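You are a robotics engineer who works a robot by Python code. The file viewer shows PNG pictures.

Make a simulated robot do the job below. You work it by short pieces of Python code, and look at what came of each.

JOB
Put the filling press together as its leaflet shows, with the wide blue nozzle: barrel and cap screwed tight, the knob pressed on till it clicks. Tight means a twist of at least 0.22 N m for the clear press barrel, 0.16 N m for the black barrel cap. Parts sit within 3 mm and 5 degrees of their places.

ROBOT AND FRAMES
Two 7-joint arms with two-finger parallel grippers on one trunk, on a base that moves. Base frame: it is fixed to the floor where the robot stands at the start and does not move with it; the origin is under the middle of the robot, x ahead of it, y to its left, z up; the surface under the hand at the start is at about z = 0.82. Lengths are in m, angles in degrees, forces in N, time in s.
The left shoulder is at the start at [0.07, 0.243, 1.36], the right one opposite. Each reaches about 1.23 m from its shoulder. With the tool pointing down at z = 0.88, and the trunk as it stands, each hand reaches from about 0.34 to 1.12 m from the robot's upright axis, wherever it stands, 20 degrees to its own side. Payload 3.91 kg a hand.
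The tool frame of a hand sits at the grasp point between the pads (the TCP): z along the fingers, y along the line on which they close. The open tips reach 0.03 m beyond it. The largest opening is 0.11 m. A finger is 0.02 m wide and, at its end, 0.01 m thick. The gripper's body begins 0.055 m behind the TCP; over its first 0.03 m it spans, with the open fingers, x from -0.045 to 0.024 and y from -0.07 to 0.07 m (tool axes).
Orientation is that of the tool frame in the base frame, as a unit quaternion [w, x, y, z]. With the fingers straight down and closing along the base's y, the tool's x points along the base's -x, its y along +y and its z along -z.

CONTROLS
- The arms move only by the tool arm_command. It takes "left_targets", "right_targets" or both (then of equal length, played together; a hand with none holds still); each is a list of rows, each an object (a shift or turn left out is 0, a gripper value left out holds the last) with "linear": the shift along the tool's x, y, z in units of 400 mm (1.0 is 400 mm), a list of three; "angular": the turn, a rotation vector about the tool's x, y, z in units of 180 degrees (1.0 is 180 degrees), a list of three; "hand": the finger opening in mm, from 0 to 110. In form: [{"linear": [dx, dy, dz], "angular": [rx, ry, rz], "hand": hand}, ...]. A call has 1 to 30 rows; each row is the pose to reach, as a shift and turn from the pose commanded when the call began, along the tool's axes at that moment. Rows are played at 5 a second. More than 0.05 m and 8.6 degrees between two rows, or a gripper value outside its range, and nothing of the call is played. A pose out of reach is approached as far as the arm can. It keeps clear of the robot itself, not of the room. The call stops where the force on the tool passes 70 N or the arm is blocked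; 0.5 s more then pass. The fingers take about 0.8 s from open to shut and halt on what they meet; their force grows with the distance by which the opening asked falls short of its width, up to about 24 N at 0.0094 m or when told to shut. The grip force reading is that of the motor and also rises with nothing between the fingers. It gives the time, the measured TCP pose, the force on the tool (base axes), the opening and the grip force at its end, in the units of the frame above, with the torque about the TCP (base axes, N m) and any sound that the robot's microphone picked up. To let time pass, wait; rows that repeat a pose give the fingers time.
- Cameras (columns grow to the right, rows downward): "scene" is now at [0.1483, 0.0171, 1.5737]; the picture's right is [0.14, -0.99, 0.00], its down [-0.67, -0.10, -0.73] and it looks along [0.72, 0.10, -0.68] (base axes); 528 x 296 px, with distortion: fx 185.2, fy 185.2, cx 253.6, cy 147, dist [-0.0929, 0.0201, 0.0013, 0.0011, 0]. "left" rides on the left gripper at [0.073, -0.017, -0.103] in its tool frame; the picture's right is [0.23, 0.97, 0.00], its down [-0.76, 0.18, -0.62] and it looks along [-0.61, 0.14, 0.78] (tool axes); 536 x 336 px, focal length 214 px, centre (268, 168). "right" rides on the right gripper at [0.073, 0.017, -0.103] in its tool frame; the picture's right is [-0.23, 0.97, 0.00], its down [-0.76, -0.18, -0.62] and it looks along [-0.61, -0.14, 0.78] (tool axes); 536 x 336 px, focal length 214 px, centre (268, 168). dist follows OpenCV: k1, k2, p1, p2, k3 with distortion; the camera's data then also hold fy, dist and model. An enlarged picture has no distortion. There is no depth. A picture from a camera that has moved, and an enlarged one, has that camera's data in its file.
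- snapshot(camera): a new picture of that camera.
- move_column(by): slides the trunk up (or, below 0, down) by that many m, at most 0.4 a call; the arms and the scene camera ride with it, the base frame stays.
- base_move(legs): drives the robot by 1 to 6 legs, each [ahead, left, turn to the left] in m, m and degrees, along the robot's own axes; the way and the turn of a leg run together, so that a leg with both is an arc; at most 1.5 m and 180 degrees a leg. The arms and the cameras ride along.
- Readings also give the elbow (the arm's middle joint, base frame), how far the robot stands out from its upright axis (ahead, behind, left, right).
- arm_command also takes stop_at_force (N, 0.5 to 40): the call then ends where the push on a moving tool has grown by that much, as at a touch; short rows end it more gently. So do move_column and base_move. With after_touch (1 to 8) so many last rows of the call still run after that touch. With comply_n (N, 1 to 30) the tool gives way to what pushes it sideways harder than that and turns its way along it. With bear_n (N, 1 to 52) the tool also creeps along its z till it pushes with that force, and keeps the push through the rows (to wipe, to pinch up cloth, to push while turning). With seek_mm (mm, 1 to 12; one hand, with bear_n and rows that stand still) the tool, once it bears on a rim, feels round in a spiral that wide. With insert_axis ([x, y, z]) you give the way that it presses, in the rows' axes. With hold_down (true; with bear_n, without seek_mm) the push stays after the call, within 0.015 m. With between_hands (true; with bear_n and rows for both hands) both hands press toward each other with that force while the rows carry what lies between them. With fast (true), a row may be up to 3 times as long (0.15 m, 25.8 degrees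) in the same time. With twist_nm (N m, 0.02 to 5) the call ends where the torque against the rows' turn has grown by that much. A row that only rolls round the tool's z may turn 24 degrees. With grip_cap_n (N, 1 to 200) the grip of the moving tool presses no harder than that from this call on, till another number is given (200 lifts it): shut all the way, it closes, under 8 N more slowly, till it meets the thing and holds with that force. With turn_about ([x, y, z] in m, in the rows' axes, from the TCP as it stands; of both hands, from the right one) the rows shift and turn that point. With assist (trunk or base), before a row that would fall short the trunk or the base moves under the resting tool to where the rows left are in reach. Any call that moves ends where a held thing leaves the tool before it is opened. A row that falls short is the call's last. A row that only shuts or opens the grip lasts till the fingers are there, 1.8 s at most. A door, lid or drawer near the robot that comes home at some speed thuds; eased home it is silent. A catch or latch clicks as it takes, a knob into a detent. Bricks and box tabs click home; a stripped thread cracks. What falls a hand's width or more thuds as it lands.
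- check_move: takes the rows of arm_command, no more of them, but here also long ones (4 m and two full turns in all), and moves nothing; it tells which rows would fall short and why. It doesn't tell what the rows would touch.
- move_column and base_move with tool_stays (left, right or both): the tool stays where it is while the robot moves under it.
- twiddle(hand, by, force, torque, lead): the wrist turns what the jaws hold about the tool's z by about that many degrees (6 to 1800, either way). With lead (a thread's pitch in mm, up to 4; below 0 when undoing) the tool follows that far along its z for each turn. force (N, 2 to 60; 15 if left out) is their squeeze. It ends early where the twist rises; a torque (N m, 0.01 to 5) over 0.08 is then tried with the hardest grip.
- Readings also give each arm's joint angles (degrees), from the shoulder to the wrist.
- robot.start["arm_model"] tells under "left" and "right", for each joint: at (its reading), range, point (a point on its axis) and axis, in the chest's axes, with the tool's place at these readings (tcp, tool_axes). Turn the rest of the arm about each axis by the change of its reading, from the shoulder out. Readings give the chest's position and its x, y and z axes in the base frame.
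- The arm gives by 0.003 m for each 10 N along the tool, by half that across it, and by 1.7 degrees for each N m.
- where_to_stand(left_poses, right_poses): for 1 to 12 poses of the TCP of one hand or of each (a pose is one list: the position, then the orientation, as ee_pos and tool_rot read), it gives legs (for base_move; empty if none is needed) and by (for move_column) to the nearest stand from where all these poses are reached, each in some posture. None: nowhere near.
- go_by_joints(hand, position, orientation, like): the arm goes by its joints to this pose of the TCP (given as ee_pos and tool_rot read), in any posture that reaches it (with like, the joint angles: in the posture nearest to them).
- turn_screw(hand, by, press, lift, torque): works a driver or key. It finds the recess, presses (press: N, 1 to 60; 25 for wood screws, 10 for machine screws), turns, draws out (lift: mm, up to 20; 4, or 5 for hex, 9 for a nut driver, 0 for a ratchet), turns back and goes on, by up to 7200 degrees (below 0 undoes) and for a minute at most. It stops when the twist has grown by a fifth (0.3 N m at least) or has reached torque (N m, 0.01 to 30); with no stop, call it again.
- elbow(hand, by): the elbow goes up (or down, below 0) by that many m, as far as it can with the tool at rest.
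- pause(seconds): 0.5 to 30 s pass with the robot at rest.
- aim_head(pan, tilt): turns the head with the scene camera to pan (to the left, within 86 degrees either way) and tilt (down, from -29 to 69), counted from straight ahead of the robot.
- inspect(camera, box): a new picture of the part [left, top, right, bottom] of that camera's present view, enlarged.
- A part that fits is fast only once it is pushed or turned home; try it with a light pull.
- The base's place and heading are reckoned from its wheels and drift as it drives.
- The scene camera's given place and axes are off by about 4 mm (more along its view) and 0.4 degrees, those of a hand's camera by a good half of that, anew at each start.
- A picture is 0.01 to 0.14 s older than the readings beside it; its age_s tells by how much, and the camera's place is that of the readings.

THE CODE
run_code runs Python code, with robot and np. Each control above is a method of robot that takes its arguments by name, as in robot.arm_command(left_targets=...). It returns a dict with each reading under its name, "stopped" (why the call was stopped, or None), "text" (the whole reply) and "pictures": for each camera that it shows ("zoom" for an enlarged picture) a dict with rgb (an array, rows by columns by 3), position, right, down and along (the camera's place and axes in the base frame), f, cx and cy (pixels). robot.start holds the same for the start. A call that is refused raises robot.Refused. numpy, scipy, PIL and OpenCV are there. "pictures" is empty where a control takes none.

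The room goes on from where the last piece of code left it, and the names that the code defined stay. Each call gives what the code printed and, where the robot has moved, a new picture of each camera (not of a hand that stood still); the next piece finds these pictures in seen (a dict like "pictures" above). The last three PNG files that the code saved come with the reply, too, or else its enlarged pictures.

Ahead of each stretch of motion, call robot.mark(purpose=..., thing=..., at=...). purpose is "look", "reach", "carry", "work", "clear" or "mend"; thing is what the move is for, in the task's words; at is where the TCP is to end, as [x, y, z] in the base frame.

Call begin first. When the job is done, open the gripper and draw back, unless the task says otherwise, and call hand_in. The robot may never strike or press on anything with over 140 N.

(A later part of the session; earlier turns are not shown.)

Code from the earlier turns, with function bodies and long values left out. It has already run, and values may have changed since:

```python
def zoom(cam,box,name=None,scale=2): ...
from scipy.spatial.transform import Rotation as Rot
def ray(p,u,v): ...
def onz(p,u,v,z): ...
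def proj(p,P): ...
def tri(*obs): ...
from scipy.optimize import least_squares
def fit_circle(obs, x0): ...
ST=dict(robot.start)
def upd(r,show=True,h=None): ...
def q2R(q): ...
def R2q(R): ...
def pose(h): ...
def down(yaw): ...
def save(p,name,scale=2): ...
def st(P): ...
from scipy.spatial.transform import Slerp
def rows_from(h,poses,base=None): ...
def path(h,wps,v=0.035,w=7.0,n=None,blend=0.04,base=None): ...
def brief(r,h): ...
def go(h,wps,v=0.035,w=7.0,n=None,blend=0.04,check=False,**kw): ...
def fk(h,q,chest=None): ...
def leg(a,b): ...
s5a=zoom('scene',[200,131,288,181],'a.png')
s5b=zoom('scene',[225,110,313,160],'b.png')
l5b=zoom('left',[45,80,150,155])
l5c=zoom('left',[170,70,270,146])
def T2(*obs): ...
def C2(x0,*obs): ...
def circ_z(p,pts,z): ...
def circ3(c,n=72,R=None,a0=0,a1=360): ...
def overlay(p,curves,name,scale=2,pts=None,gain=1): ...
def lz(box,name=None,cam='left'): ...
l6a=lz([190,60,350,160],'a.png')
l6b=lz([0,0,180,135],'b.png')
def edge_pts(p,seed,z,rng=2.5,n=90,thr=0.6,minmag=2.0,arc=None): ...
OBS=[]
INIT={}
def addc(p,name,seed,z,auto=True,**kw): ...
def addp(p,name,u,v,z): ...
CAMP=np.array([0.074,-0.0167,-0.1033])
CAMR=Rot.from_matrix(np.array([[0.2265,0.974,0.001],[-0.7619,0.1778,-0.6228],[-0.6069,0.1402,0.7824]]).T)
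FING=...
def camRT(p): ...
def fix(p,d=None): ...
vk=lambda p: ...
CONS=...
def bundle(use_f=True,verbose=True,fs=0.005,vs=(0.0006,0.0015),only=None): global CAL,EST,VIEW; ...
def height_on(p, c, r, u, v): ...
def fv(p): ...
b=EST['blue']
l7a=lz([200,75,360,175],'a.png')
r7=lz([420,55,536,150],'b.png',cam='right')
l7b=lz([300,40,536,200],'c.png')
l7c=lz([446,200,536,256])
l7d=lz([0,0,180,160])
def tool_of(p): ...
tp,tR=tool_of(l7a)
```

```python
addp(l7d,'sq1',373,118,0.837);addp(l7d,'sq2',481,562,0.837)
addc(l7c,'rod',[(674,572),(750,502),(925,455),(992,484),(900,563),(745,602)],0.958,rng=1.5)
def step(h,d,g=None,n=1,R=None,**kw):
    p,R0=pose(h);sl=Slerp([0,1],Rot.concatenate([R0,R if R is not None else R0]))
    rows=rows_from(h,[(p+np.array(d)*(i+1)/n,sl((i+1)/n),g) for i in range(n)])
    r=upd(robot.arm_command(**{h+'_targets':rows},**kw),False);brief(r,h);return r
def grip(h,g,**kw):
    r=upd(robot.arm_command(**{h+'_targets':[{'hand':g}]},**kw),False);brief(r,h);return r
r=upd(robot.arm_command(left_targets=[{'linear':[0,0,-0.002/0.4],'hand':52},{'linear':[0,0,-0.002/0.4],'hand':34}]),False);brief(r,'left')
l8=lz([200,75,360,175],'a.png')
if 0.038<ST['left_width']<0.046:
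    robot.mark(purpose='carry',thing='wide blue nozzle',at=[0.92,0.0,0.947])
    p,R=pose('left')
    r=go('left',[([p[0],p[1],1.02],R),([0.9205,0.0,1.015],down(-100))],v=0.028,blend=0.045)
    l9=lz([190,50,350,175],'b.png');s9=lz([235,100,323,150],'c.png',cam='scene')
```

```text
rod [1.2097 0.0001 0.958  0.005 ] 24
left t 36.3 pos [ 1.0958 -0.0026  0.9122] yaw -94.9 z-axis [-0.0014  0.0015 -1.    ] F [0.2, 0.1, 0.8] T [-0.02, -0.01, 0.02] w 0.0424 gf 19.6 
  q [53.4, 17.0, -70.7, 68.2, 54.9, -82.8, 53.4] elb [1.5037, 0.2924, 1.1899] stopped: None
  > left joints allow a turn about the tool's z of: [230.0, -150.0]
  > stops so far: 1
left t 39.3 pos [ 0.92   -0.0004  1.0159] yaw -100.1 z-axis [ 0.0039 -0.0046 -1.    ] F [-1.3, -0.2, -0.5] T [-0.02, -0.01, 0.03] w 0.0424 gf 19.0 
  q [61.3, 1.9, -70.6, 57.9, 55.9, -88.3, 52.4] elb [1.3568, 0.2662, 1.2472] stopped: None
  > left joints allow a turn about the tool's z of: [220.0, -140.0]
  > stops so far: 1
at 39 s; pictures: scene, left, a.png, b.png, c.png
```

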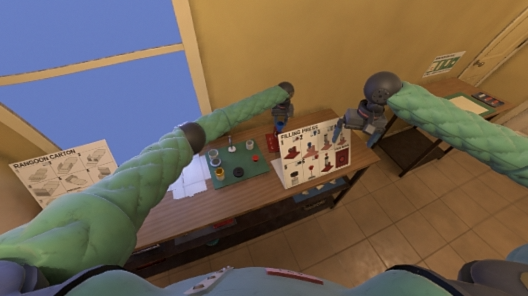

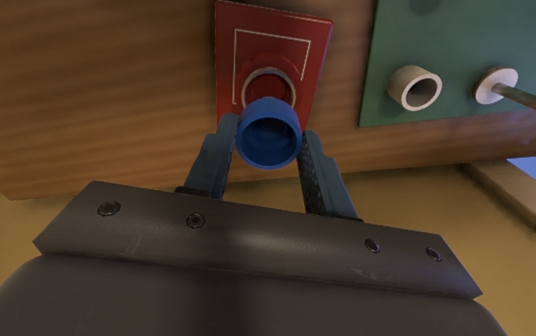

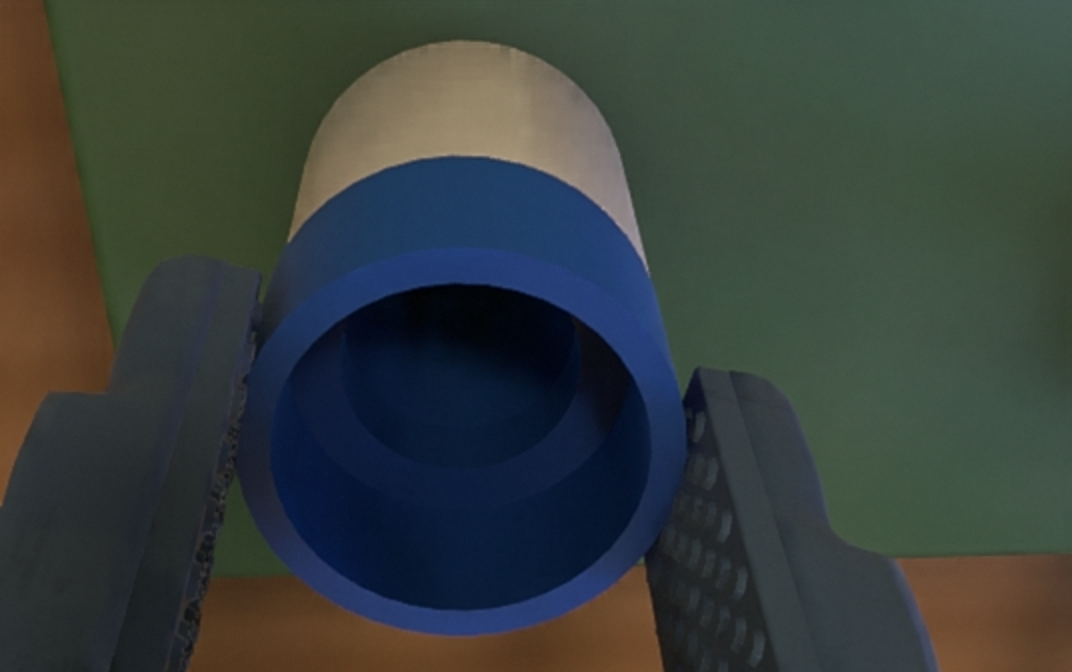

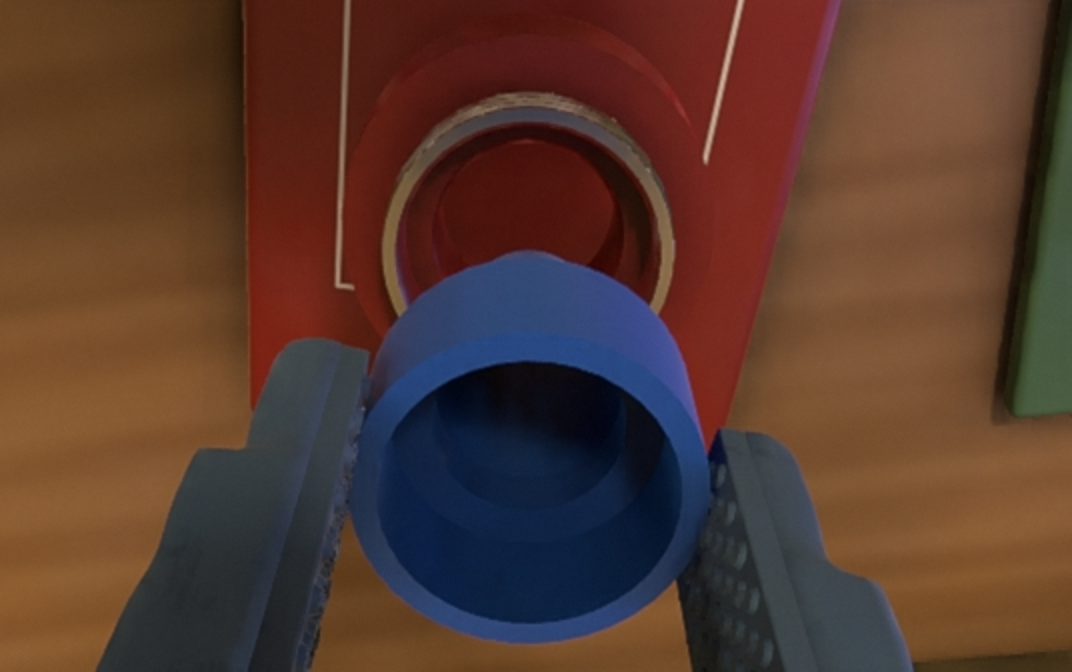

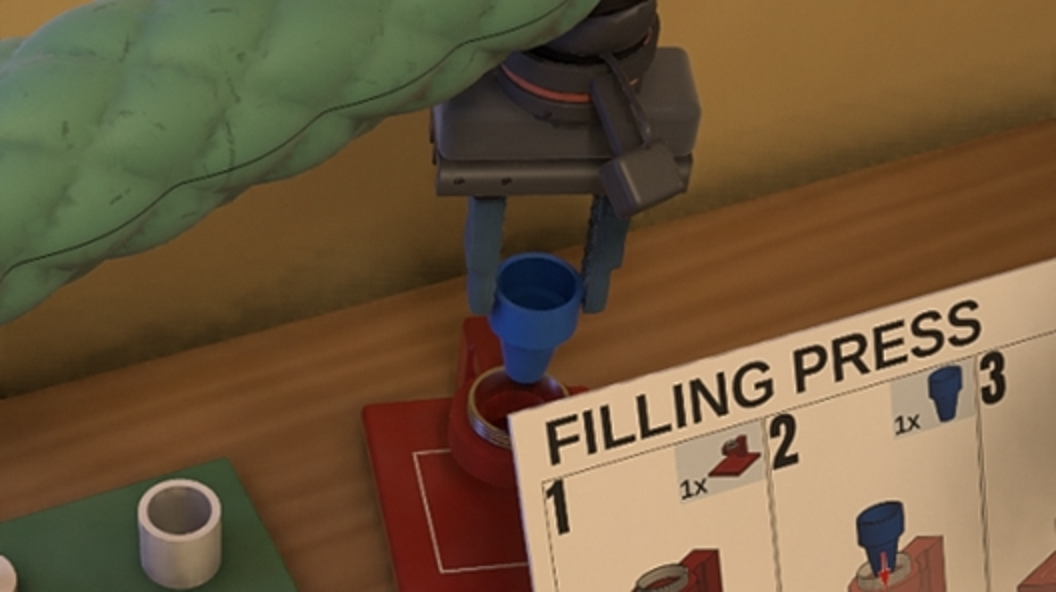

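```python
l9b=lz([200,20,345,112],'a.png');l9c=lz([380,45,536,140],'b.png')
```

```text
at 39 s; pictures: a.png, b.png
```

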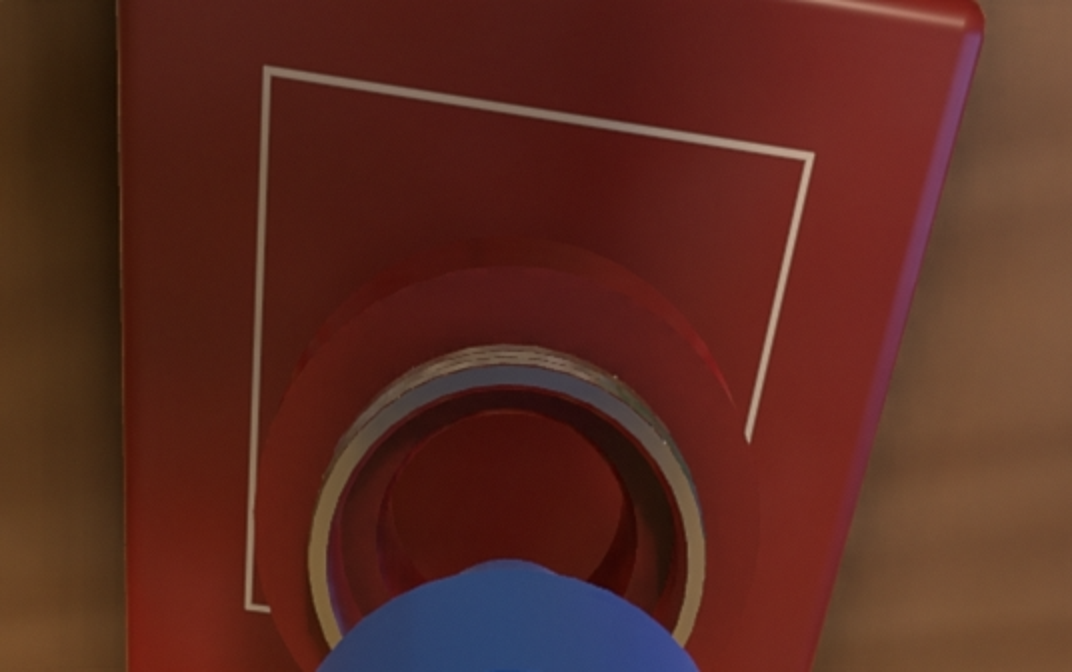

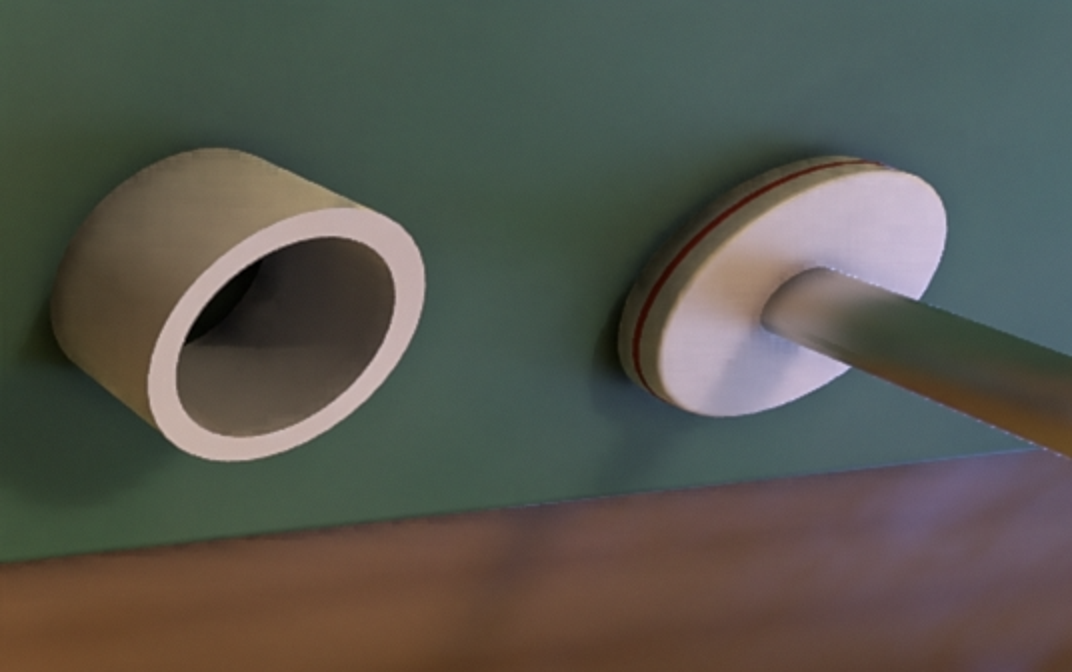

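```python
addp(l9b,'sq0',267,71,0.837);addp(l9b,'sq1',811,157,0.837);addp(l9b,'sq3',249,607,0.837)
addc(l9b,'ring',[(308,560),(325,640),(352,440),(430,378),(510,365),(600,386),(670,452),(703,555),(685,645)],0.917,auto=False)
addc(l9c,'disc',[(659,360),(720,250),(870,170),(947,225),(925,292),(725,416),(840,373)],0.844,rng=1.5)
CONS.append(lambda g:np.array([g('sq3')[2]-g('sq1')[2]])/0.0001)
bundle(fs=0.003)
c0=CONS.pop(0);bundle(fs=0.003);print((EST['sq0']+EST['sq2'])/2,(EST['sq1']+EST['sq3'])/2)
print('inner',circ_z(fv(l9b),[(327,560),(342,632),(370,452),(510,385),(640,444),(686,555),(673,630)],EST['ring'][2]))
```

```text
ring [ 0.919  -0.001   0.917   0.0258] 9
disc [1.2066 0.0008 0.844  0.0221] 24
  big ring ('left', 1.0855, 0.0792, 1.0803) 4.29
  big ring ('left', 1.3581, 0.2522, 1.3618) 6.44
  big ring ('scene', 1.2138, 0.7147, 1.6976) 2.78
  big ring ('left', 0.9145, 0.0755, 1.1182) 2.11
cost 112.6
left [-0.0011 -0.0007  0.0035  0.0021  0.0011 -0.0028 -0.0002] sd [0.3 0.6 1.3 1.5 1.5 1.4 2.1]
scene [ 0.0003 -0.0024 -0.0015  0.0043  0.0001  0.0066 -0.0009] sd [3.3 3.3 2.9 3.3 3.2 2.5 2.5]
right [-0.001   0.0017 -0.0007 -0.0011  0.0016  0.0007 -0.0006] sd [1.7 1.7 2.1 3.  3.  2.6 2.9]
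blue [ 1.0944 -0.0028  0.8917  0.0219] sd [0.4 0.8 1.5 0.1]
ring [ 0.9189 -0.0009  0.916   0.0254] sd [0.5 0.8 1.4 0.1]
disc [1.2033 0.0018 0.8439 0.0219] sd [0.4 0.8 1.4 0.1]
rod [1.2034 0.0019 0.9574 0.0048] sd [0.4 0.8 1.3 0. ]
sq0 [0.8806 0.0441 0.837 ] sd [0.6 0.8 1.5]
sq1 [0.9642 0.0374 0.837 ] sd [0.5 0.8 1.5]
sq2 [ 0.9574 -0.0461  0.837 ] sd [0.5 0.9 1.5]
sq3 [ 0.8742 -0.0393  0.837 ] sd [0.6 0.9 1.5]
fing [0.0097 0.0013 0.0299] sd [0.1 0.4 0.9]
('left', 0.9145, 0.0755, 1.1182) [ 0.0007 -0.0002 -0.0002  0.0006  0.0012  0.0009] sd [0.5 0.4 0.5 1.3 1.1 0.9]
('left', 1.0839, 0.072, 1.0137) [-0.0002  0.0001 -0.0004  0.0004  0.0003  0.0015] sd [0.4 0.4 0.4 1.2 1.1 0.9]
('left', 1.0855, 0.0792, 1.0803) [-0.0007 -0.0001  0.0005  0.0004 -0.0001 -0.0024] sd [0.4 0.4 0.4 1.1 1.  0.8]
('left', 1.3581, 0.2522, 1.3618) [ 0.0003 -0.      0.0001 -0.0008 -0.001  -0.0005] sd [0.6 0.5 0.6 1.2 1.1 0.9]
('right', 0.8417, 0.4345, 1.3539) [-0.0001  0.0001 -0.     -0.0001  0.0002  0.0001] sd [0.6 0.6 0.6 1.5 1.5 1.4]
('scene', 1.2138, 0.7147, 1.6976) [ 0.     -0.0001 -0.      0.0002  0.      0.0003] sd [0.6 0.6 0.6 1.5 1.5 1.5]
  big ring ('left', 1.0855, 0.0792, 1.0803) 4.3
  big ring ('left', 1.3581, 0.2522, 1.3618) 6.43
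  big ring ('scene', 1.2138, 0.7147, 1.6976) 2.79
  big ring ('left', 0.9145, 0.0755, 1.1182) 2.11
cost 112.4
left [-0.0011 -0.0007  0.0035  0.002   0.0012 -0.0027 -0.0001] sd [0.3 0.6 1.3 1.6 1.5 1.5 2.2]
scene [ 0.0003 -0.0023 -0.0015  0.0043  0.      0.0067 -0.0008] sd [3.3 3.3 2.9 3.3 3.2 2.5 2.5]
right [-0.001   0.0017 -0.0007 -0.0011  0.0016  0.0008 -0.0006] sd [1.7 1.7 2.1 3.  3.  2.6 2.9]
blue [ 1.0944 -0.0028  0.8917  0.0219] sd [0.4 0.8 1.5 0.1]
ring [ 0.9189 -0.0009  0.916   0.0254] sd [0.5 0.8 1.4 0.1]
disc [1.2033 0.0018 0.844  0.0219] sd [0.4 0.8 1.4 0.1]
rod [1.2034 0.0019 0.9575 0.0048] sd [0.4 0.8 1.3 0. ]
sq0 [0.8806 0.044  0.837 ] sd [0.6 0.8 1.5]
sq1 [0.9642 0.0373 0.837 ] sd [0.5 0.8 1.5]
sq2 [ 0.9574 -0.0461  0.837 ] sd [0.5 0.9 1.5]
sq3 [ 0.8742 -0.0393  0.837 ] sd [0.6 1.  1.5]
fing [0.0097 0.0013 0.0299] sd [0.1 0.4 0.9]
('left', 0.9145, 0.0755, 1.1182) [ 0.0006 -0.0002 -0.0001  0.0005  0.0012  0.001 ] sd [0.5 0.4 0.5 1.3 1.1 1. ]
('left', 1.0839, 0.072, 1.0137) [-0.0002  0.0001 -0.0004  0.0004  0.0003  0.0015] sd [0.4 0.4 0.4 1.2 1.1 0.9]
('left', 1.0855, 0.0792, 1.0803) [-0.0007 -0.0001  0.0005  0.0003 -0.0001 -0.0024] sd [0.4 0.4 0.4 1.1 1.1 0.8]
('left', 1.3581, 0.2522, 1.3618) [ 0.0003 -0.      0.0001 -0.0008 -0.0011 -0.0005] sd [0.6 0.5 0.6 1.2 1.1 0.9]
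('right', 0.8417, 0.4345, 1.3539) [-0.0001  0.0001 -0.     -0.0001  0.0002  0.0001] sd [0.6 0.6 0.6 1.5 1.5 1.4]
('scene', 1.2138, 0.7147, 1.6976) [ 0.     -0.0001 -0.      0.0002  0.      0.0003] sd [0.6 0.6 0.6 1.5 1.5 1.5]
[ 0.919 -0.001  0.837] [ 0.9192 -0.001   0.837 ]
inner [ 0.9191 -0.0011  0.916   0.0231]
at 39 s; pictures: none, as the robot has not moved
```

```python
CONS.insert(0,c0)
def known_r(p,pts,r,z0):
    c=circ_z(p,pts,z0);o=p['position'];k=r/c[3];return o+(c[:3]-o)*k
pts,c=edge_pts(fv(l9),[(350,490),(530,335),(710,490),(530,642)],0.997,rng=1.5)
N=known_r(fv(l9),pts*2,0.0219,0.997);tp,tR=tool_of(l9);print('nozzle',N,'in tool',tR.inv().apply(N-tp),'tool',tp)
d=EST['ring'][:2]-N[:2];print('shift',d)
p,R=pose('left')
if np.linalg.norm(d)<0.004:
    r=go('left',[([p[0]+d[0],p[1]+d[1],0.962],down(-100))],v=0.02)
    l10=lz([200,60,345,175],'a.png')
    r=step('left',[0,0,-0.022],n=5,stop_at_force=3)
    l11=lz([200,60,345,175],'b.png');s11=lz([235,100,323,150],'c.png',cam='scene')
```

```text
nozzle [ 0.9188 -0.0004  0.9962] in tool [ 0.     -0.0002  0.019 ] tool [ 0.919  -0.0004  1.0152]
shift [ 0.0001 -0.0005]
left t 40.8 pos [ 0.9197 -0.0015  0.9615] yaw -100.0 z-axis [-0.0056  0.0005 -1.    ] F [0.0, 0.8, -0.2] T [0.03, 0.03, 0.0] w 0.0424 gf 20.1 
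  q [59.5, 0.4, -72.0, 52.9, 55.5, -83.7, 50.3] elb [1.3408, 0.2801, 1.2294] stopped: None
  > left joints allow a turn about the tool's z of: [220.0, -130.0]
  > stops so far: 1
left t 41.9 pos [0.9205 0.     0.9575] yaw -100.0 z-axis [-0.0056  0.0005 -1.    ] F [0.1, -1.0, -0.7] T [-0.01, 0.02, -0.02] w 0.0424 gf 20.5 
  q [59.2, 0.3, -71.9, 52.6, 55.1, -83.4, 50.1] elb [1.3422, 0.2836, 1.2265] stopped: stopped in row 3 (left hand): the force on the tool changed by as much as was asked; the commanded pose now lies on the row's line, as far along as the tool got
  > left joints allow a turn about the tool's z of: [220.0, -130.0]
  > stops so far: 1
  > stopped in row 3 (left hand): the force on the tool changed by as much as was asked; the commanded pose now lies on the row's line, as far along as the tool got
at 42 s; pictures: scene, left, a.png, b.png, c.png
```

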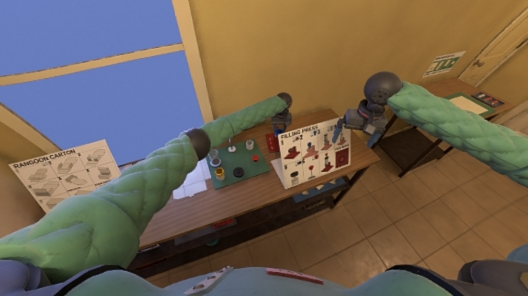

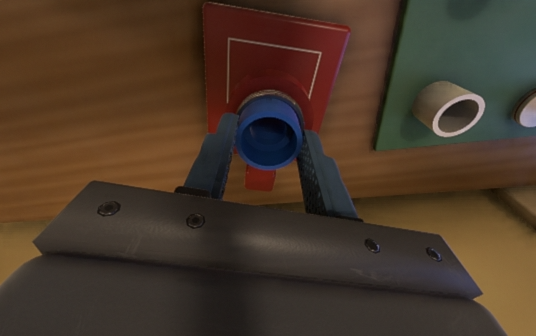

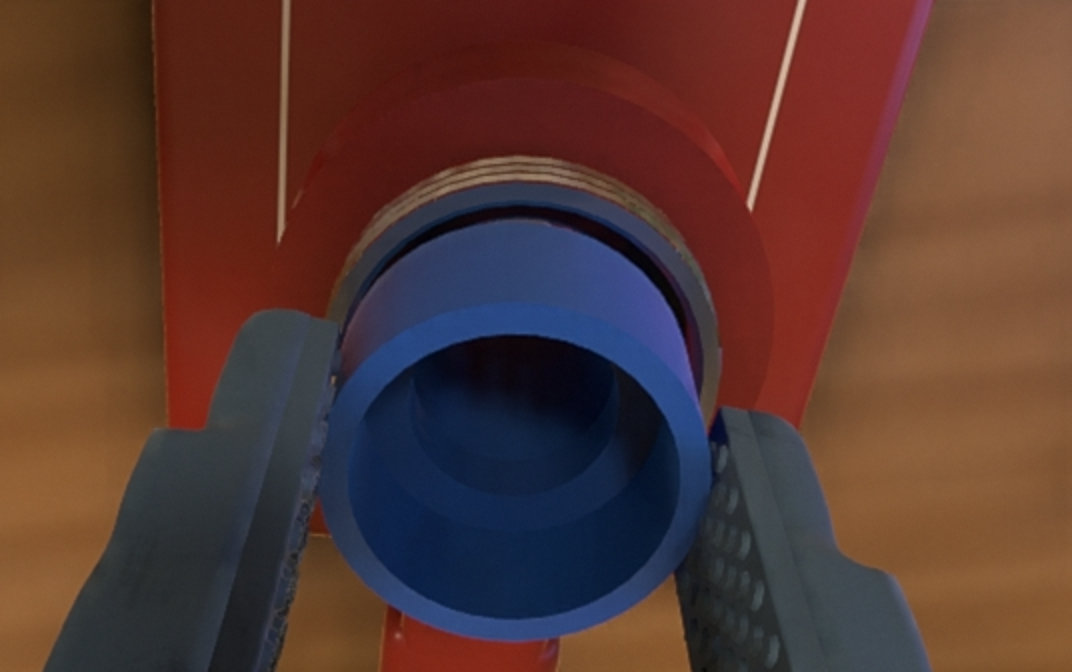

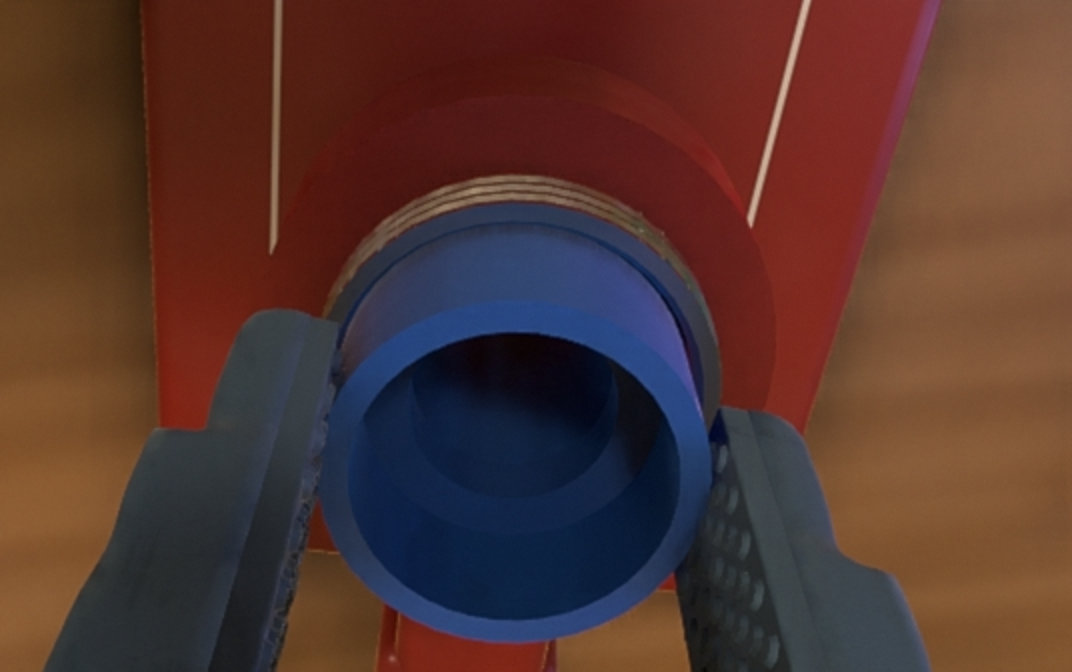

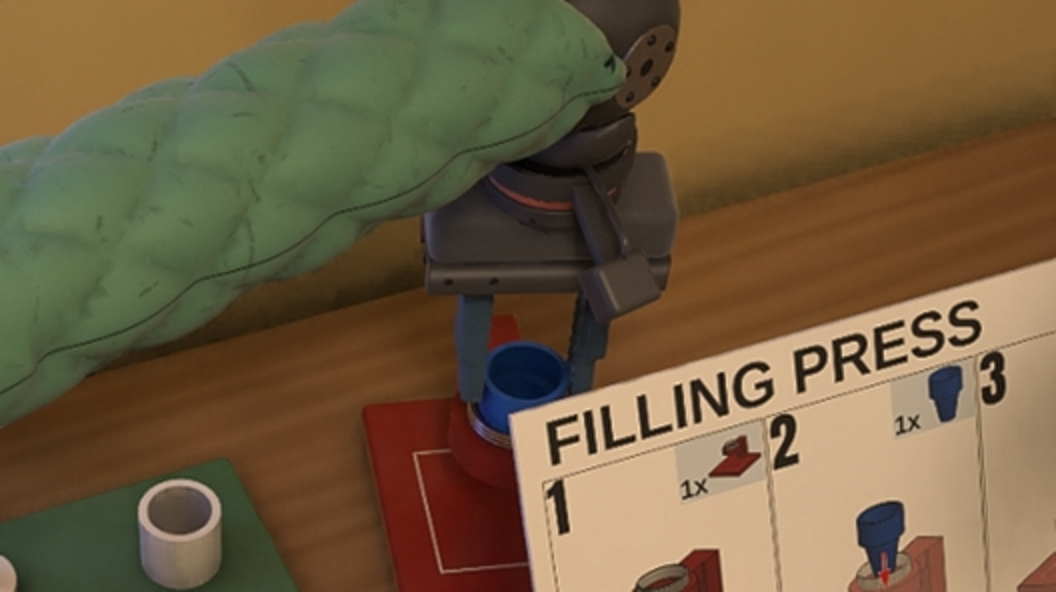

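```python
l11b=lz([195,25,345,135],'a.png')
for p in(l6a,l7a,l8,l9,l10,l11):
    Rm,t=camRT(p);R=Rot.from_matrix(Rm)*CAMR.inv();tp,tR=tool_of(p)
    print('pic',t-R.apply(CAMP),R.apply([0,0,1]),'| corrected',tR.apply([0,0,1]),'| read',p['tool'][0],p['tool'][1].apply([0,0,1]))
```

```text
pic [1.0958 0.0041 0.9769] [ 0.0023  0.0012 -1.    ] | corrected [ 0.0007  0.0013 -1.    ] | read [1.0958 0.0042 0.9767] [ 0.0001  0.0028 -1.    ]
pic [ 1.0942 -0.0029  0.9102] [ 0.0003  0.0023 -1.    ] | corrected [ 0.0014  0.0028 -1.    ] | read [ 1.0958 -0.0022  0.9104] [-0.0012  0.0043 -1.    ]
pic [ 1.0939 -0.0038  0.9114] [ 0.0013 -0.002  -1.    ] | corrected [ 0.0013 -0.002  -1.    ] | read [ 1.0958 -0.0026  0.9122] [-0.0014  0.0015 -1.    ]
pic [ 0.9182 -0.0007  1.0152] [ 0.002  -0.0041 -1.    ] | corrected [ 0.0035 -0.0035 -1.    ] | read [ 0.92   -0.0004  1.0159] [ 0.0039 -0.0046 -1.    ]
pic [ 0.9192 -0.0008  0.9606] [-0.0033 -0.     -1.    ] | corrected [-0.0033 -0.     -1.    ] | read [ 0.9197 -0.0015  0.9615] [-0.0056  0.0005 -1.    ]
pic [ 0.9179 -0.0002  0.9551] [-0.0036  0.0007 -1.    ] | corrected [-0.0036  0.0007 -1.    ] | read [0.9205 0.     0.9575] [-0.0056  0.0005 -1.    ]
at 42 s; pictures: a.png
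```

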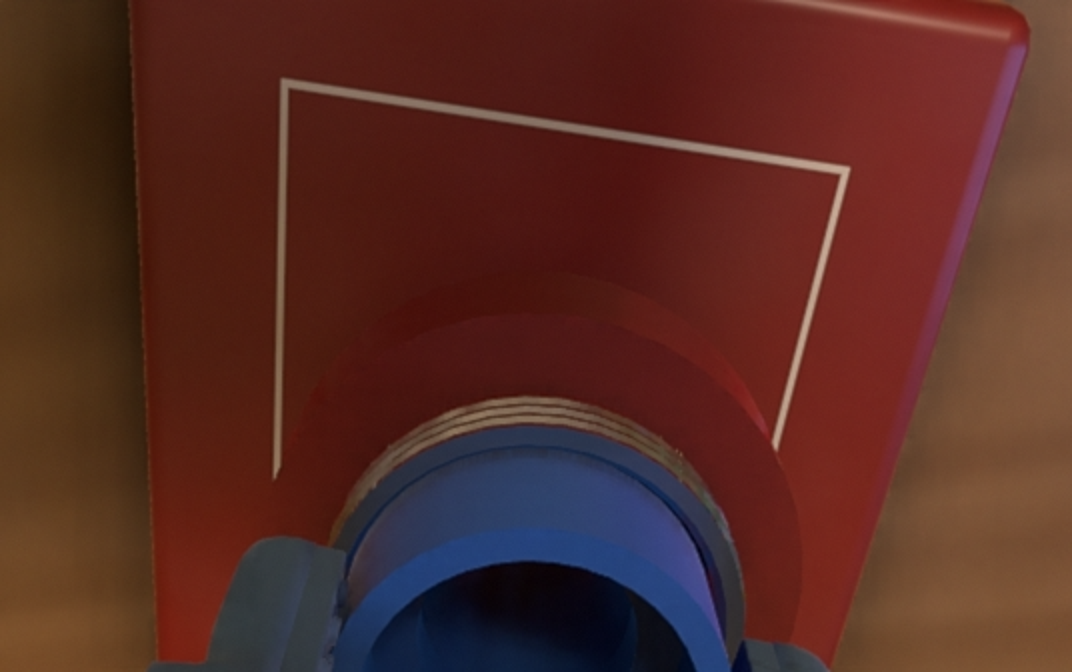

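```python
addp(l11b,'sq0',285,83,0.837);addp(l11b,'sq1',846,171,0.837)
addc(l11b,'ring',[(350,525),(410,460),(530,424),(640,452),(715,525),(742,610)],0.916,auto=False)
bundle(fs=0.003,only=['left','ring',vk(l11b)])
q=fv(l11);tp,tR=tool_of(l11);print('tool',tp,tR.apply([0,0,1]))
pts,c=edge_pts(q,[(318,475),(515,299),(712,475),(515,641)],0.936,rng=1.5)
N=known_r(q,pts*2,0.0219,0.936);print('top',N,'in tool',tR.inv().apply(N-tp))
for z in(0.914,0.915,0.916): print('collar bottom',circ_z(fv(l11b),[(358,550),(400,495),(470,456),(535,447),(620,468),(680,522),(703,565)],z))
print('ring inner',circ_z(fv(l11b),[(350,553),(397,491),(535,445),(625,465),(690,521),(716,575),(722,620)],0.916))
q=fv(l10);print('before: ring inner',circ_z(q,[(342,325),(400,243),(520,201),(630,238),(690,312),(703,370)],0.916),'collar',circ_z(q,[(352,320),(410,250),(520,218),(620,252),(675,315)],0.9205))
overlay(fv(l11b),[circ3([*EST['ring'][:3],0.0231]),circ3([N[0],N[1],N[2]-0.021,0.0219])],'a.png',gain=1.6)
```

```text
ring [ 0.9191 -0.0001  0.916   0.0251] 6
  big ring ('left', 1.0855, 0.0792, 1.0803) 4.47
  big ring ('left', 1.3581, 0.2522, 1.3618) 6.26
  big ring ('scene', 1.2138, 0.7147, 1.6976) 2.85
  big ring ('left', 0.9145, 0.0755, 1.1182) 2.73
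  big ring ('left', 0.9148, 0.0755, 1.0585) 3.7
cost 134.5
left [-0.0013 -0.0007  0.0036  0.0021  0.0021 -0.0025 -0.0004] sd [0.3 0.6 1.3 1.5 1.5 1.4 2.1]
ring [ 0.9186 -0.0012  0.9153  0.0254] sd [0.4 0.8 1.4 0.1]
('left', 0.9148, 0.0755, 1.0585) [ 0.0005  0.0003 -0.0008 -0.0009  0.0009  0.0004] sd [0.4 0.4 0.5 1.3 1.3 1.2]
tool [ 0.9184 -0.      0.9561] [-0.0026 -0.0001 -1.    ]
top [0.9181 0.0004 0.9376] in tool [ 0.0004 -0.0003  0.0185]
collar bottom [ 0.9182 -0.0005  0.914   0.0219]
collar bottom [0.9181 0.     0.915  0.0218]
collar bottom [0.9181 0.0005 0.916  0.0216]
ring inner [ 0.9183 -0.0004  0.916   0.0229]
before: ring inner [ 0.9195 -0.0012  0.916   0.0233] collar [0.9189 0.0004 0.9205 0.0215]
at 42 s; pictures: a.png
```

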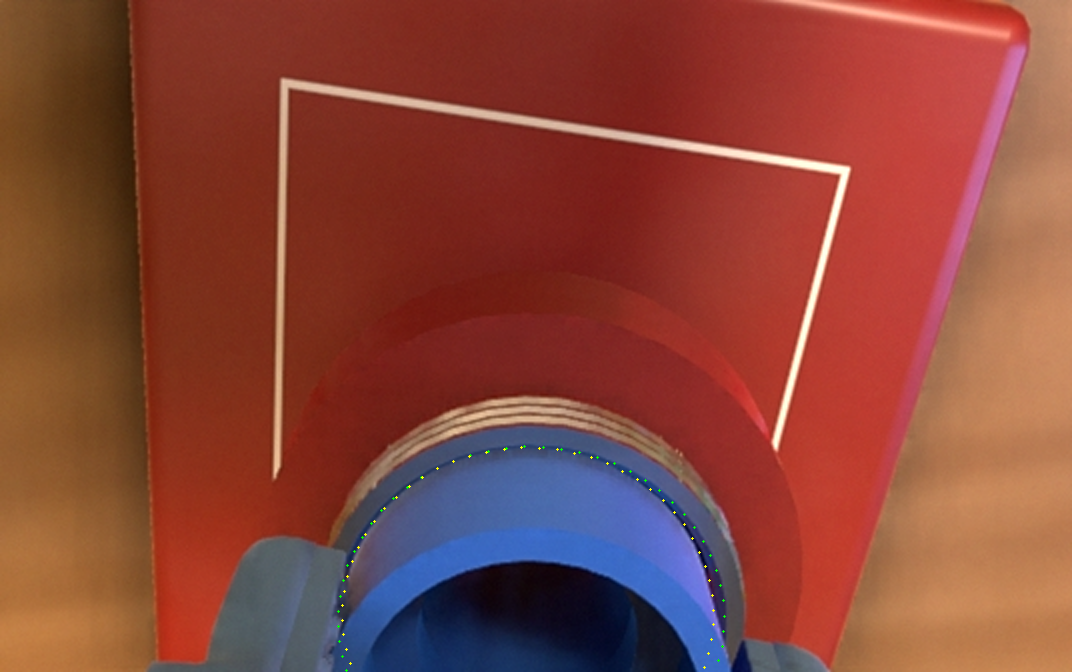

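```python
def pose(h):
    if h!='left': return np.array(ST[h+'_ee_pos'],float),q2R(ST[h+'_tool_rot'])
    p=robot.snapshot(camera='left')['pictures']['left']
    Rm,t=camRT(p);R=Rot.from_matrix(Rm)*CAMR.inv();return t-R.apply(CAMP),R
def lz(box,name=None,cam='left'):
    p=zoom(cam,box,name);p['cam']=cam;return p
def rel(ds,g=None,turns=None,**kw):
    """rows as world shifts from the commanded pose; turns: degrees about the tool's z"""
    p,R=pose('left');rows=[]
    for i,d in enumerate(ds):
        row={'linear':(R.inv().apply(d)/0.4).tolist()}
        if turns is not None: row['angular']=[0,0,float(((turns[i]+180)%360-180)/180)]
        gi=g[i] if isinstance(g,(list,tuple)) else g
        if gi is not None: row['hand']=gi
        rows.append(row)
    r=upd(robot.arm_command(left_targets=rows,**kw),False);brief(r,'left')
    p,R=pose('left');print('  pic pose',p,R.apply([0,0,1]));return r
dx,dy=0.0004,-0.0013
r=rel([[dx,dy,0.0005]]+[[dx,dy,-z] for z in(0.002,0.005,0.008,0.011,0.014)],stop_at_force=3)
l12=lz([195,25,345,175],'a.png');s12=lz([235,100,323,150],'b.png',cam='scene')
```

```text
left t 43.0 pos [ 0.9188 -0.0017  0.9555] yaw -100.1 z-axis [-0.0021  0.0013 -1.    ] F [0.1, 0.4, -0.7] T [0.0, 0.0, 0.0] w 0.0424 gf 19.8 
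  q [59.3, 0.0, -71.8, 52.1, 55.2, -83.4, 49.8] elb [1.3387, 0.2817, 1.2299] stopped: stopped in row 3 (left hand): the force on the tool changed by as much as was asked; the commanded pose now lies on the row's line, as far along as the tool got
  > left joints allow a turn about the tool's z of: [220.0, -130.0]
  > stops so far: 1
  > stopped in row 3 (left hand): the force on the tool changed by as much as was asked; the commanded pose now lies on the row's line, as far along as the tool got
  pic pose [ 0.9188 -0.0017  0.9555] [-0.0021  0.0013 -1.    ]
at 43 s; pictures: scene, a.png, b.png
```

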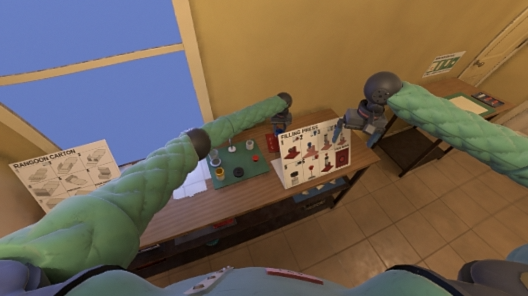

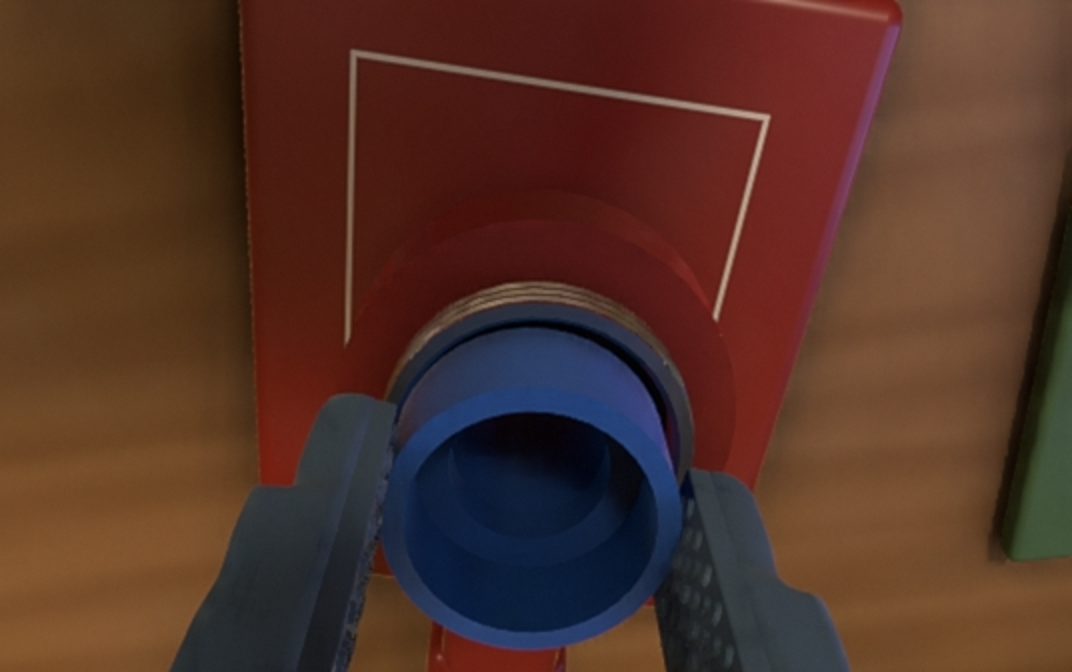

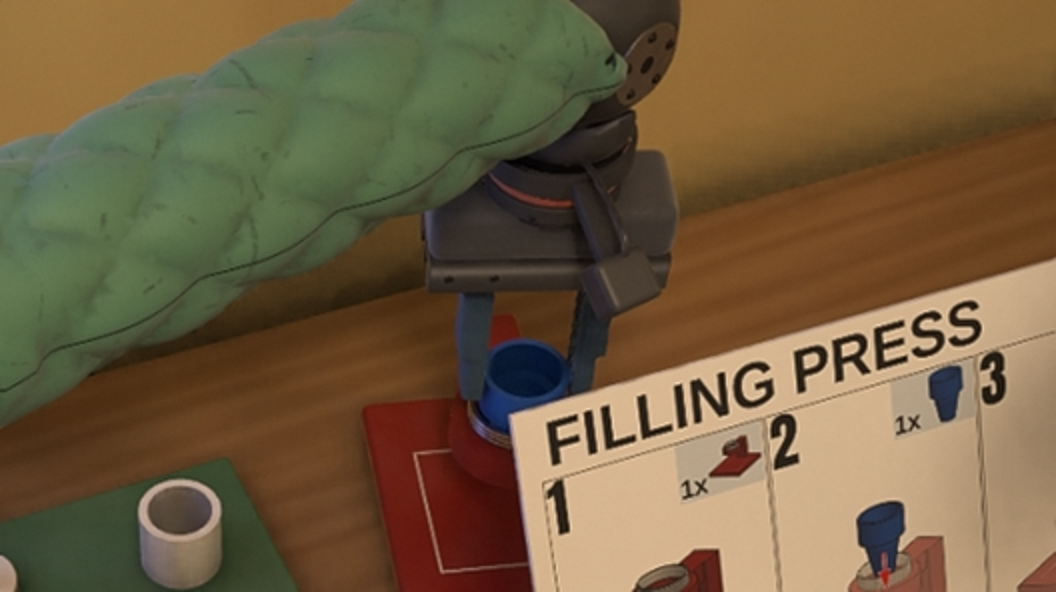

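```python
l12b=lz([224,78,314,134]);overlay(l12b,[],'a.png',gain=2.0)
addp(l12,'sq0',354,54,0.837);addp(l12,'sq1',767,118,0.837)
q=fv(l12);pts,c=edge_pts(q,[(383,520),(535,387),(681,520),(535,647)],0.936,rng=1.5)
N=known_r(q,pts*2,0.0219,0.936);tp,tR=tool_of(l12);print('top',N,'in tool',tR.inv().apply(N-tp))
print(onz(q,354/2,54/2,EST['sq0'][2])-EST['sq0'],onz(q,767/2,118/2,EST['sq0'][2])-EST['sq1'])
```

```text
top [ 0.9186 -0.0013  0.9371] in tool [ 0.0004 -0.0003  0.0184]
[ 0.001  -0.0002  0.    ] [ 0.0007 -0.0001  0.    ]
at 43 s; pictures: a.png
```

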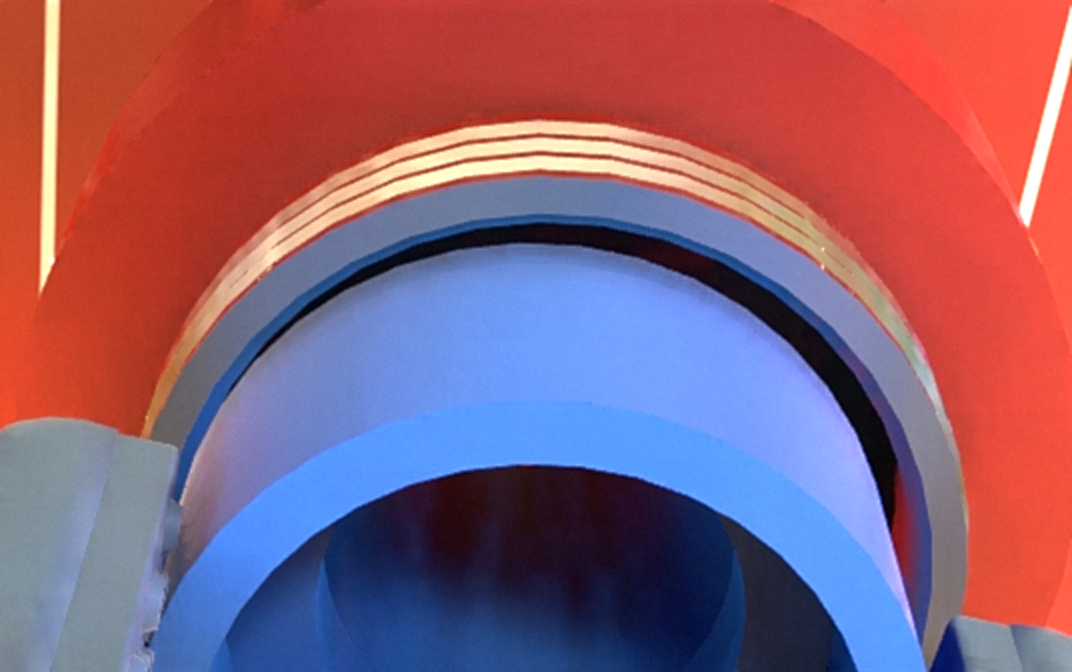

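```python
q=fv(l12b)
print('chamfer top',circ_z(q,[(183,447),(215,385),(290,303),(400,240),(540,214),(680,238),(800,305),(890,415),(930,530),(932,600)],0.9155))
print('outer',circ_z(q,[(152,430),(190,350),(270,268),(400,199),(540,176),(680,197),(820,270),(920,385),(962,490),(966,590)],0.9155))
print('bore',circ_z(q,[(250,363),(320,292),(410,247),(540,224),(680,248),(790,310),(870,405),(895,465)],0.915))
cb=[(215,412),(250,365),(330,298),(420,258),(530,243),(640,258),(750,310),(830,388)]
print('collar',circ_z(q,cb,0.9155))
def circ_zr(p,pts,z,r):
    P=np.array([onz(p,u/2,v/2,z)[:2] for u,v in pts]);s=least_squares(lambda x:np.linalg.norm(P-x,axis=1)-r,circ_z(p,pts,z)[:2],x_scale=1e-3,gtol=1e-14);return s.x,np.abs(s.fun).max()
print(circ_zr(q,cb,0.9155,0.0219),circ_zr(q,cb,0.9165,0.0219))
```

```text
chamfer top [ 0.9193 -0.0015  0.9155  0.0235]
outer [ 0.9193 -0.0014  0.9155  0.0256]
bore [ 0.9192 -0.0007  0.915   0.0221]
collar [ 0.9185 -0.0013  0.9155  0.0218]
(array([ 0.9185, -0.0014]), np.float64(3.329314439419126e-05)) (array([ 0.9185, -0.0011]), np.float64(8.001887682520387e-05))
at 43 s; pictures: none, as the robot has not moved
```

```python
dx,dy=0.0009,-0.0001
r=rel([[dx,dy,0.0]]+[[dx,dy,-z] for z in(0.002,0.005,0.008,0.011,0.014)],stop_at_force=6)
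l13=lz([195,25,345,175],'a.png');s13=lz([235,100,323,150],'b.png',cam='scene')
```

```text
left t 45.0 pos [ 0.9198 -0.0027  0.9469] yaw -100.1 z-axis [-0.0047  0.0023 -1.    ] F [-0.3, 0.6, 1.1] T [0.02, 0.0, 0.01] w 0.0423 gf 19.6 
  q [58.8, -0.3, -71.7, 51.0, 54.8, -82.6, 49.2] elb [1.3384, 0.283, 1.2243] stopped: stopped in row 6 (left hand): the force on the tool changed by as much as was asked; the commanded pose now lies on the row's line, as far along as the tool got
  > left joints allow a turn about the tool's z of: [220.0, -130.0]
  > stops so far: 1
  > stopped in row 6 (left hand): the force on the tool changed by as much as was asked; the commanded pose now lies on the row's line, as far along as the tool got
  pic pose [ 0.9198 -0.0027  0.9469] [-0.0047  0.0023 -1.    ]
at 45 s; pictures: scene, left, a.png, b.png
```

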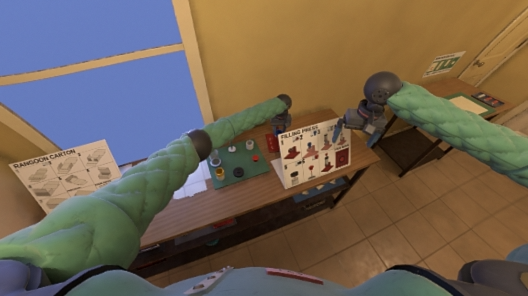

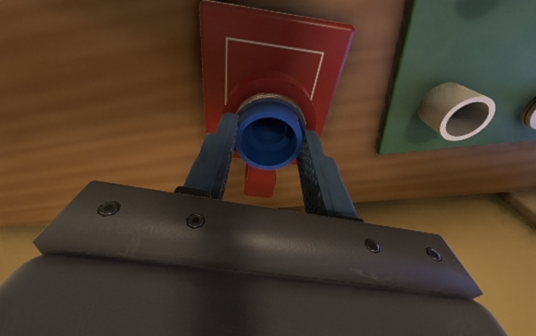

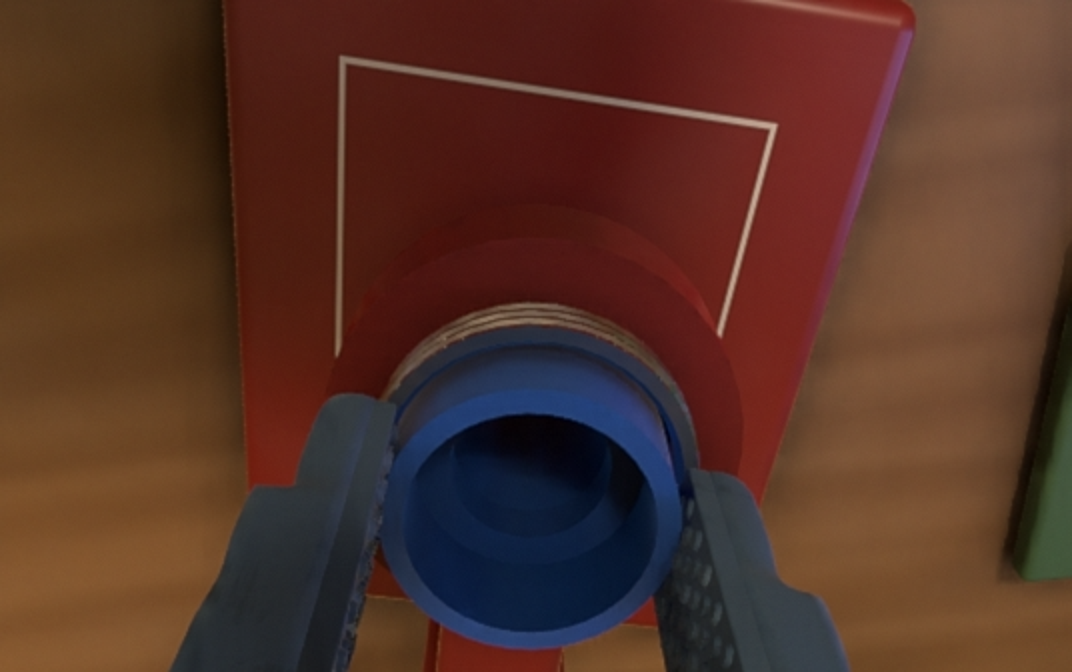

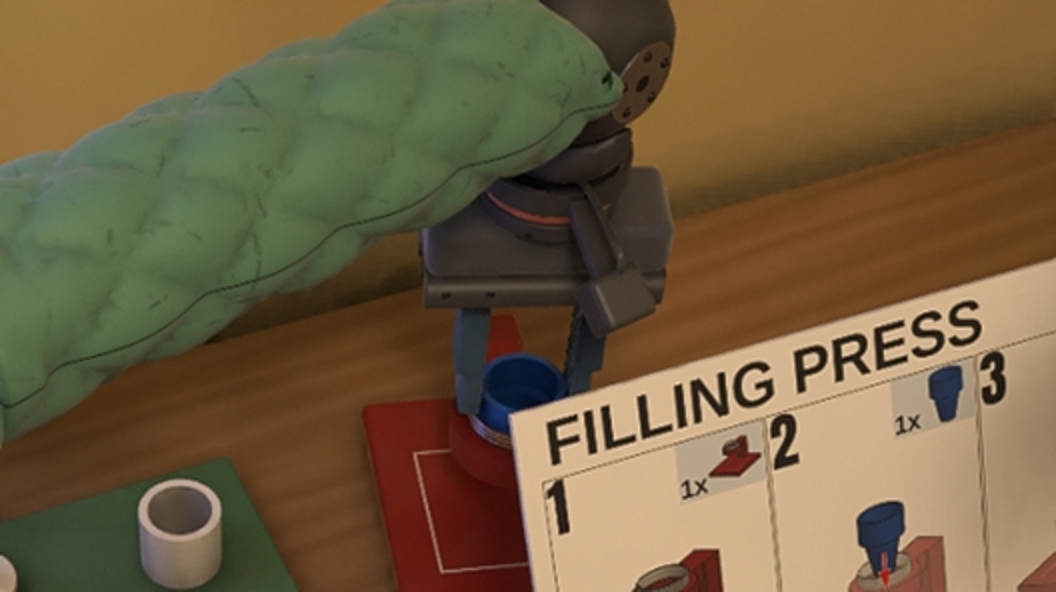

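```python
addp(l13,'sq0',343,60,0.837);addp(l13,'sq1',773,127,0.837)
robot.mark(purpose='clear',thing='wide blue nozzle',at=[0.92,0.0,0.98])
r=grip('left',56)
l14=lz([195,25,345,175],'a.png')
for p in(l13,l14):
    q=fv(p);pts,c=edge_pts(q,[(383,520),(535,388),(681,520),(535,647)],0.928,rng=6)
    N=known_r(q,pts*2,0.0219,0.928);tp,tR=tool_of(p);print('top',N,'in tool',tR.inv().apply(N-tp),len(pts))
q=fv(l5c)
for z in(0.915,0.92,0.925): print('barrel top',circ_z(q,[(609,280),(650,212),(715,194),(790,227),(823,300),(790,372),(725,398),(640,360)],z),circ_z(fv(s5a),[(119,258),(178,211),(233,248),(175,297)],z))
for z in(0.843,0.847,0.851): print('collar',circ_z(q,[(635,160),(665,92),(740,64),(820,102),(858,185),(840,245)],z),circ_z(fv(s5a),[(141,368),(160,402),(205,412),(250,390),(267,355)],z))
```

```text
left t 45.9 pos [ 0.9198 -0.0031  0.9469] yaw -100.1 z-axis [-0.0033  0.002  -1.    ] F [-0.7, -0.5, 0.9] T [-0.03, 0.02, 0.01] w 0.0563 gf 0.1 
  q [58.8, -0.4, -71.7, 50.9, 54.7, -82.7, 49.2] elb [1.3384, 0.283, 1.2243] stopped: None
  > left_mean force: [-0.26, 0.33, -0.38]
  > right_mean force: [0.4, 0.13, -0.1]
  > left joints allow a turn about the tool's z of: [220.0, -130.0]
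  > stops so far: 1
top [ 0.9195 -0.0028  0.928 ] in tool [-0.0001 -0.0002  0.019 ] 72
top [ 0.9198 -0.0026  0.9281] in tool [ 0.0004 -0.0001  0.0189] 82
barrel top [1.3043 0.0734 0.915  0.0254] [1.307  0.0655 0.915  0.0257]
barrel top [1.3049 0.0754 0.92   0.0251] [1.3064 0.0696 0.92   0.0256]
barrel top [1.3055 0.0774 0.925  0.0248] [1.3058 0.0737 0.925  0.0254]
collar [1.305  0.0775 0.843  0.0301] [1.3063 0.075  0.843  0.0302]
collar [1.3054 0.0788 0.847  0.0299] [1.3059 0.078  0.847  0.0301]
collar [1.3058 0.0802 0.851  0.0296] [1.3054 0.081  0.851  0.0299]
at 46 s; pictures: scene, left, a.png
```

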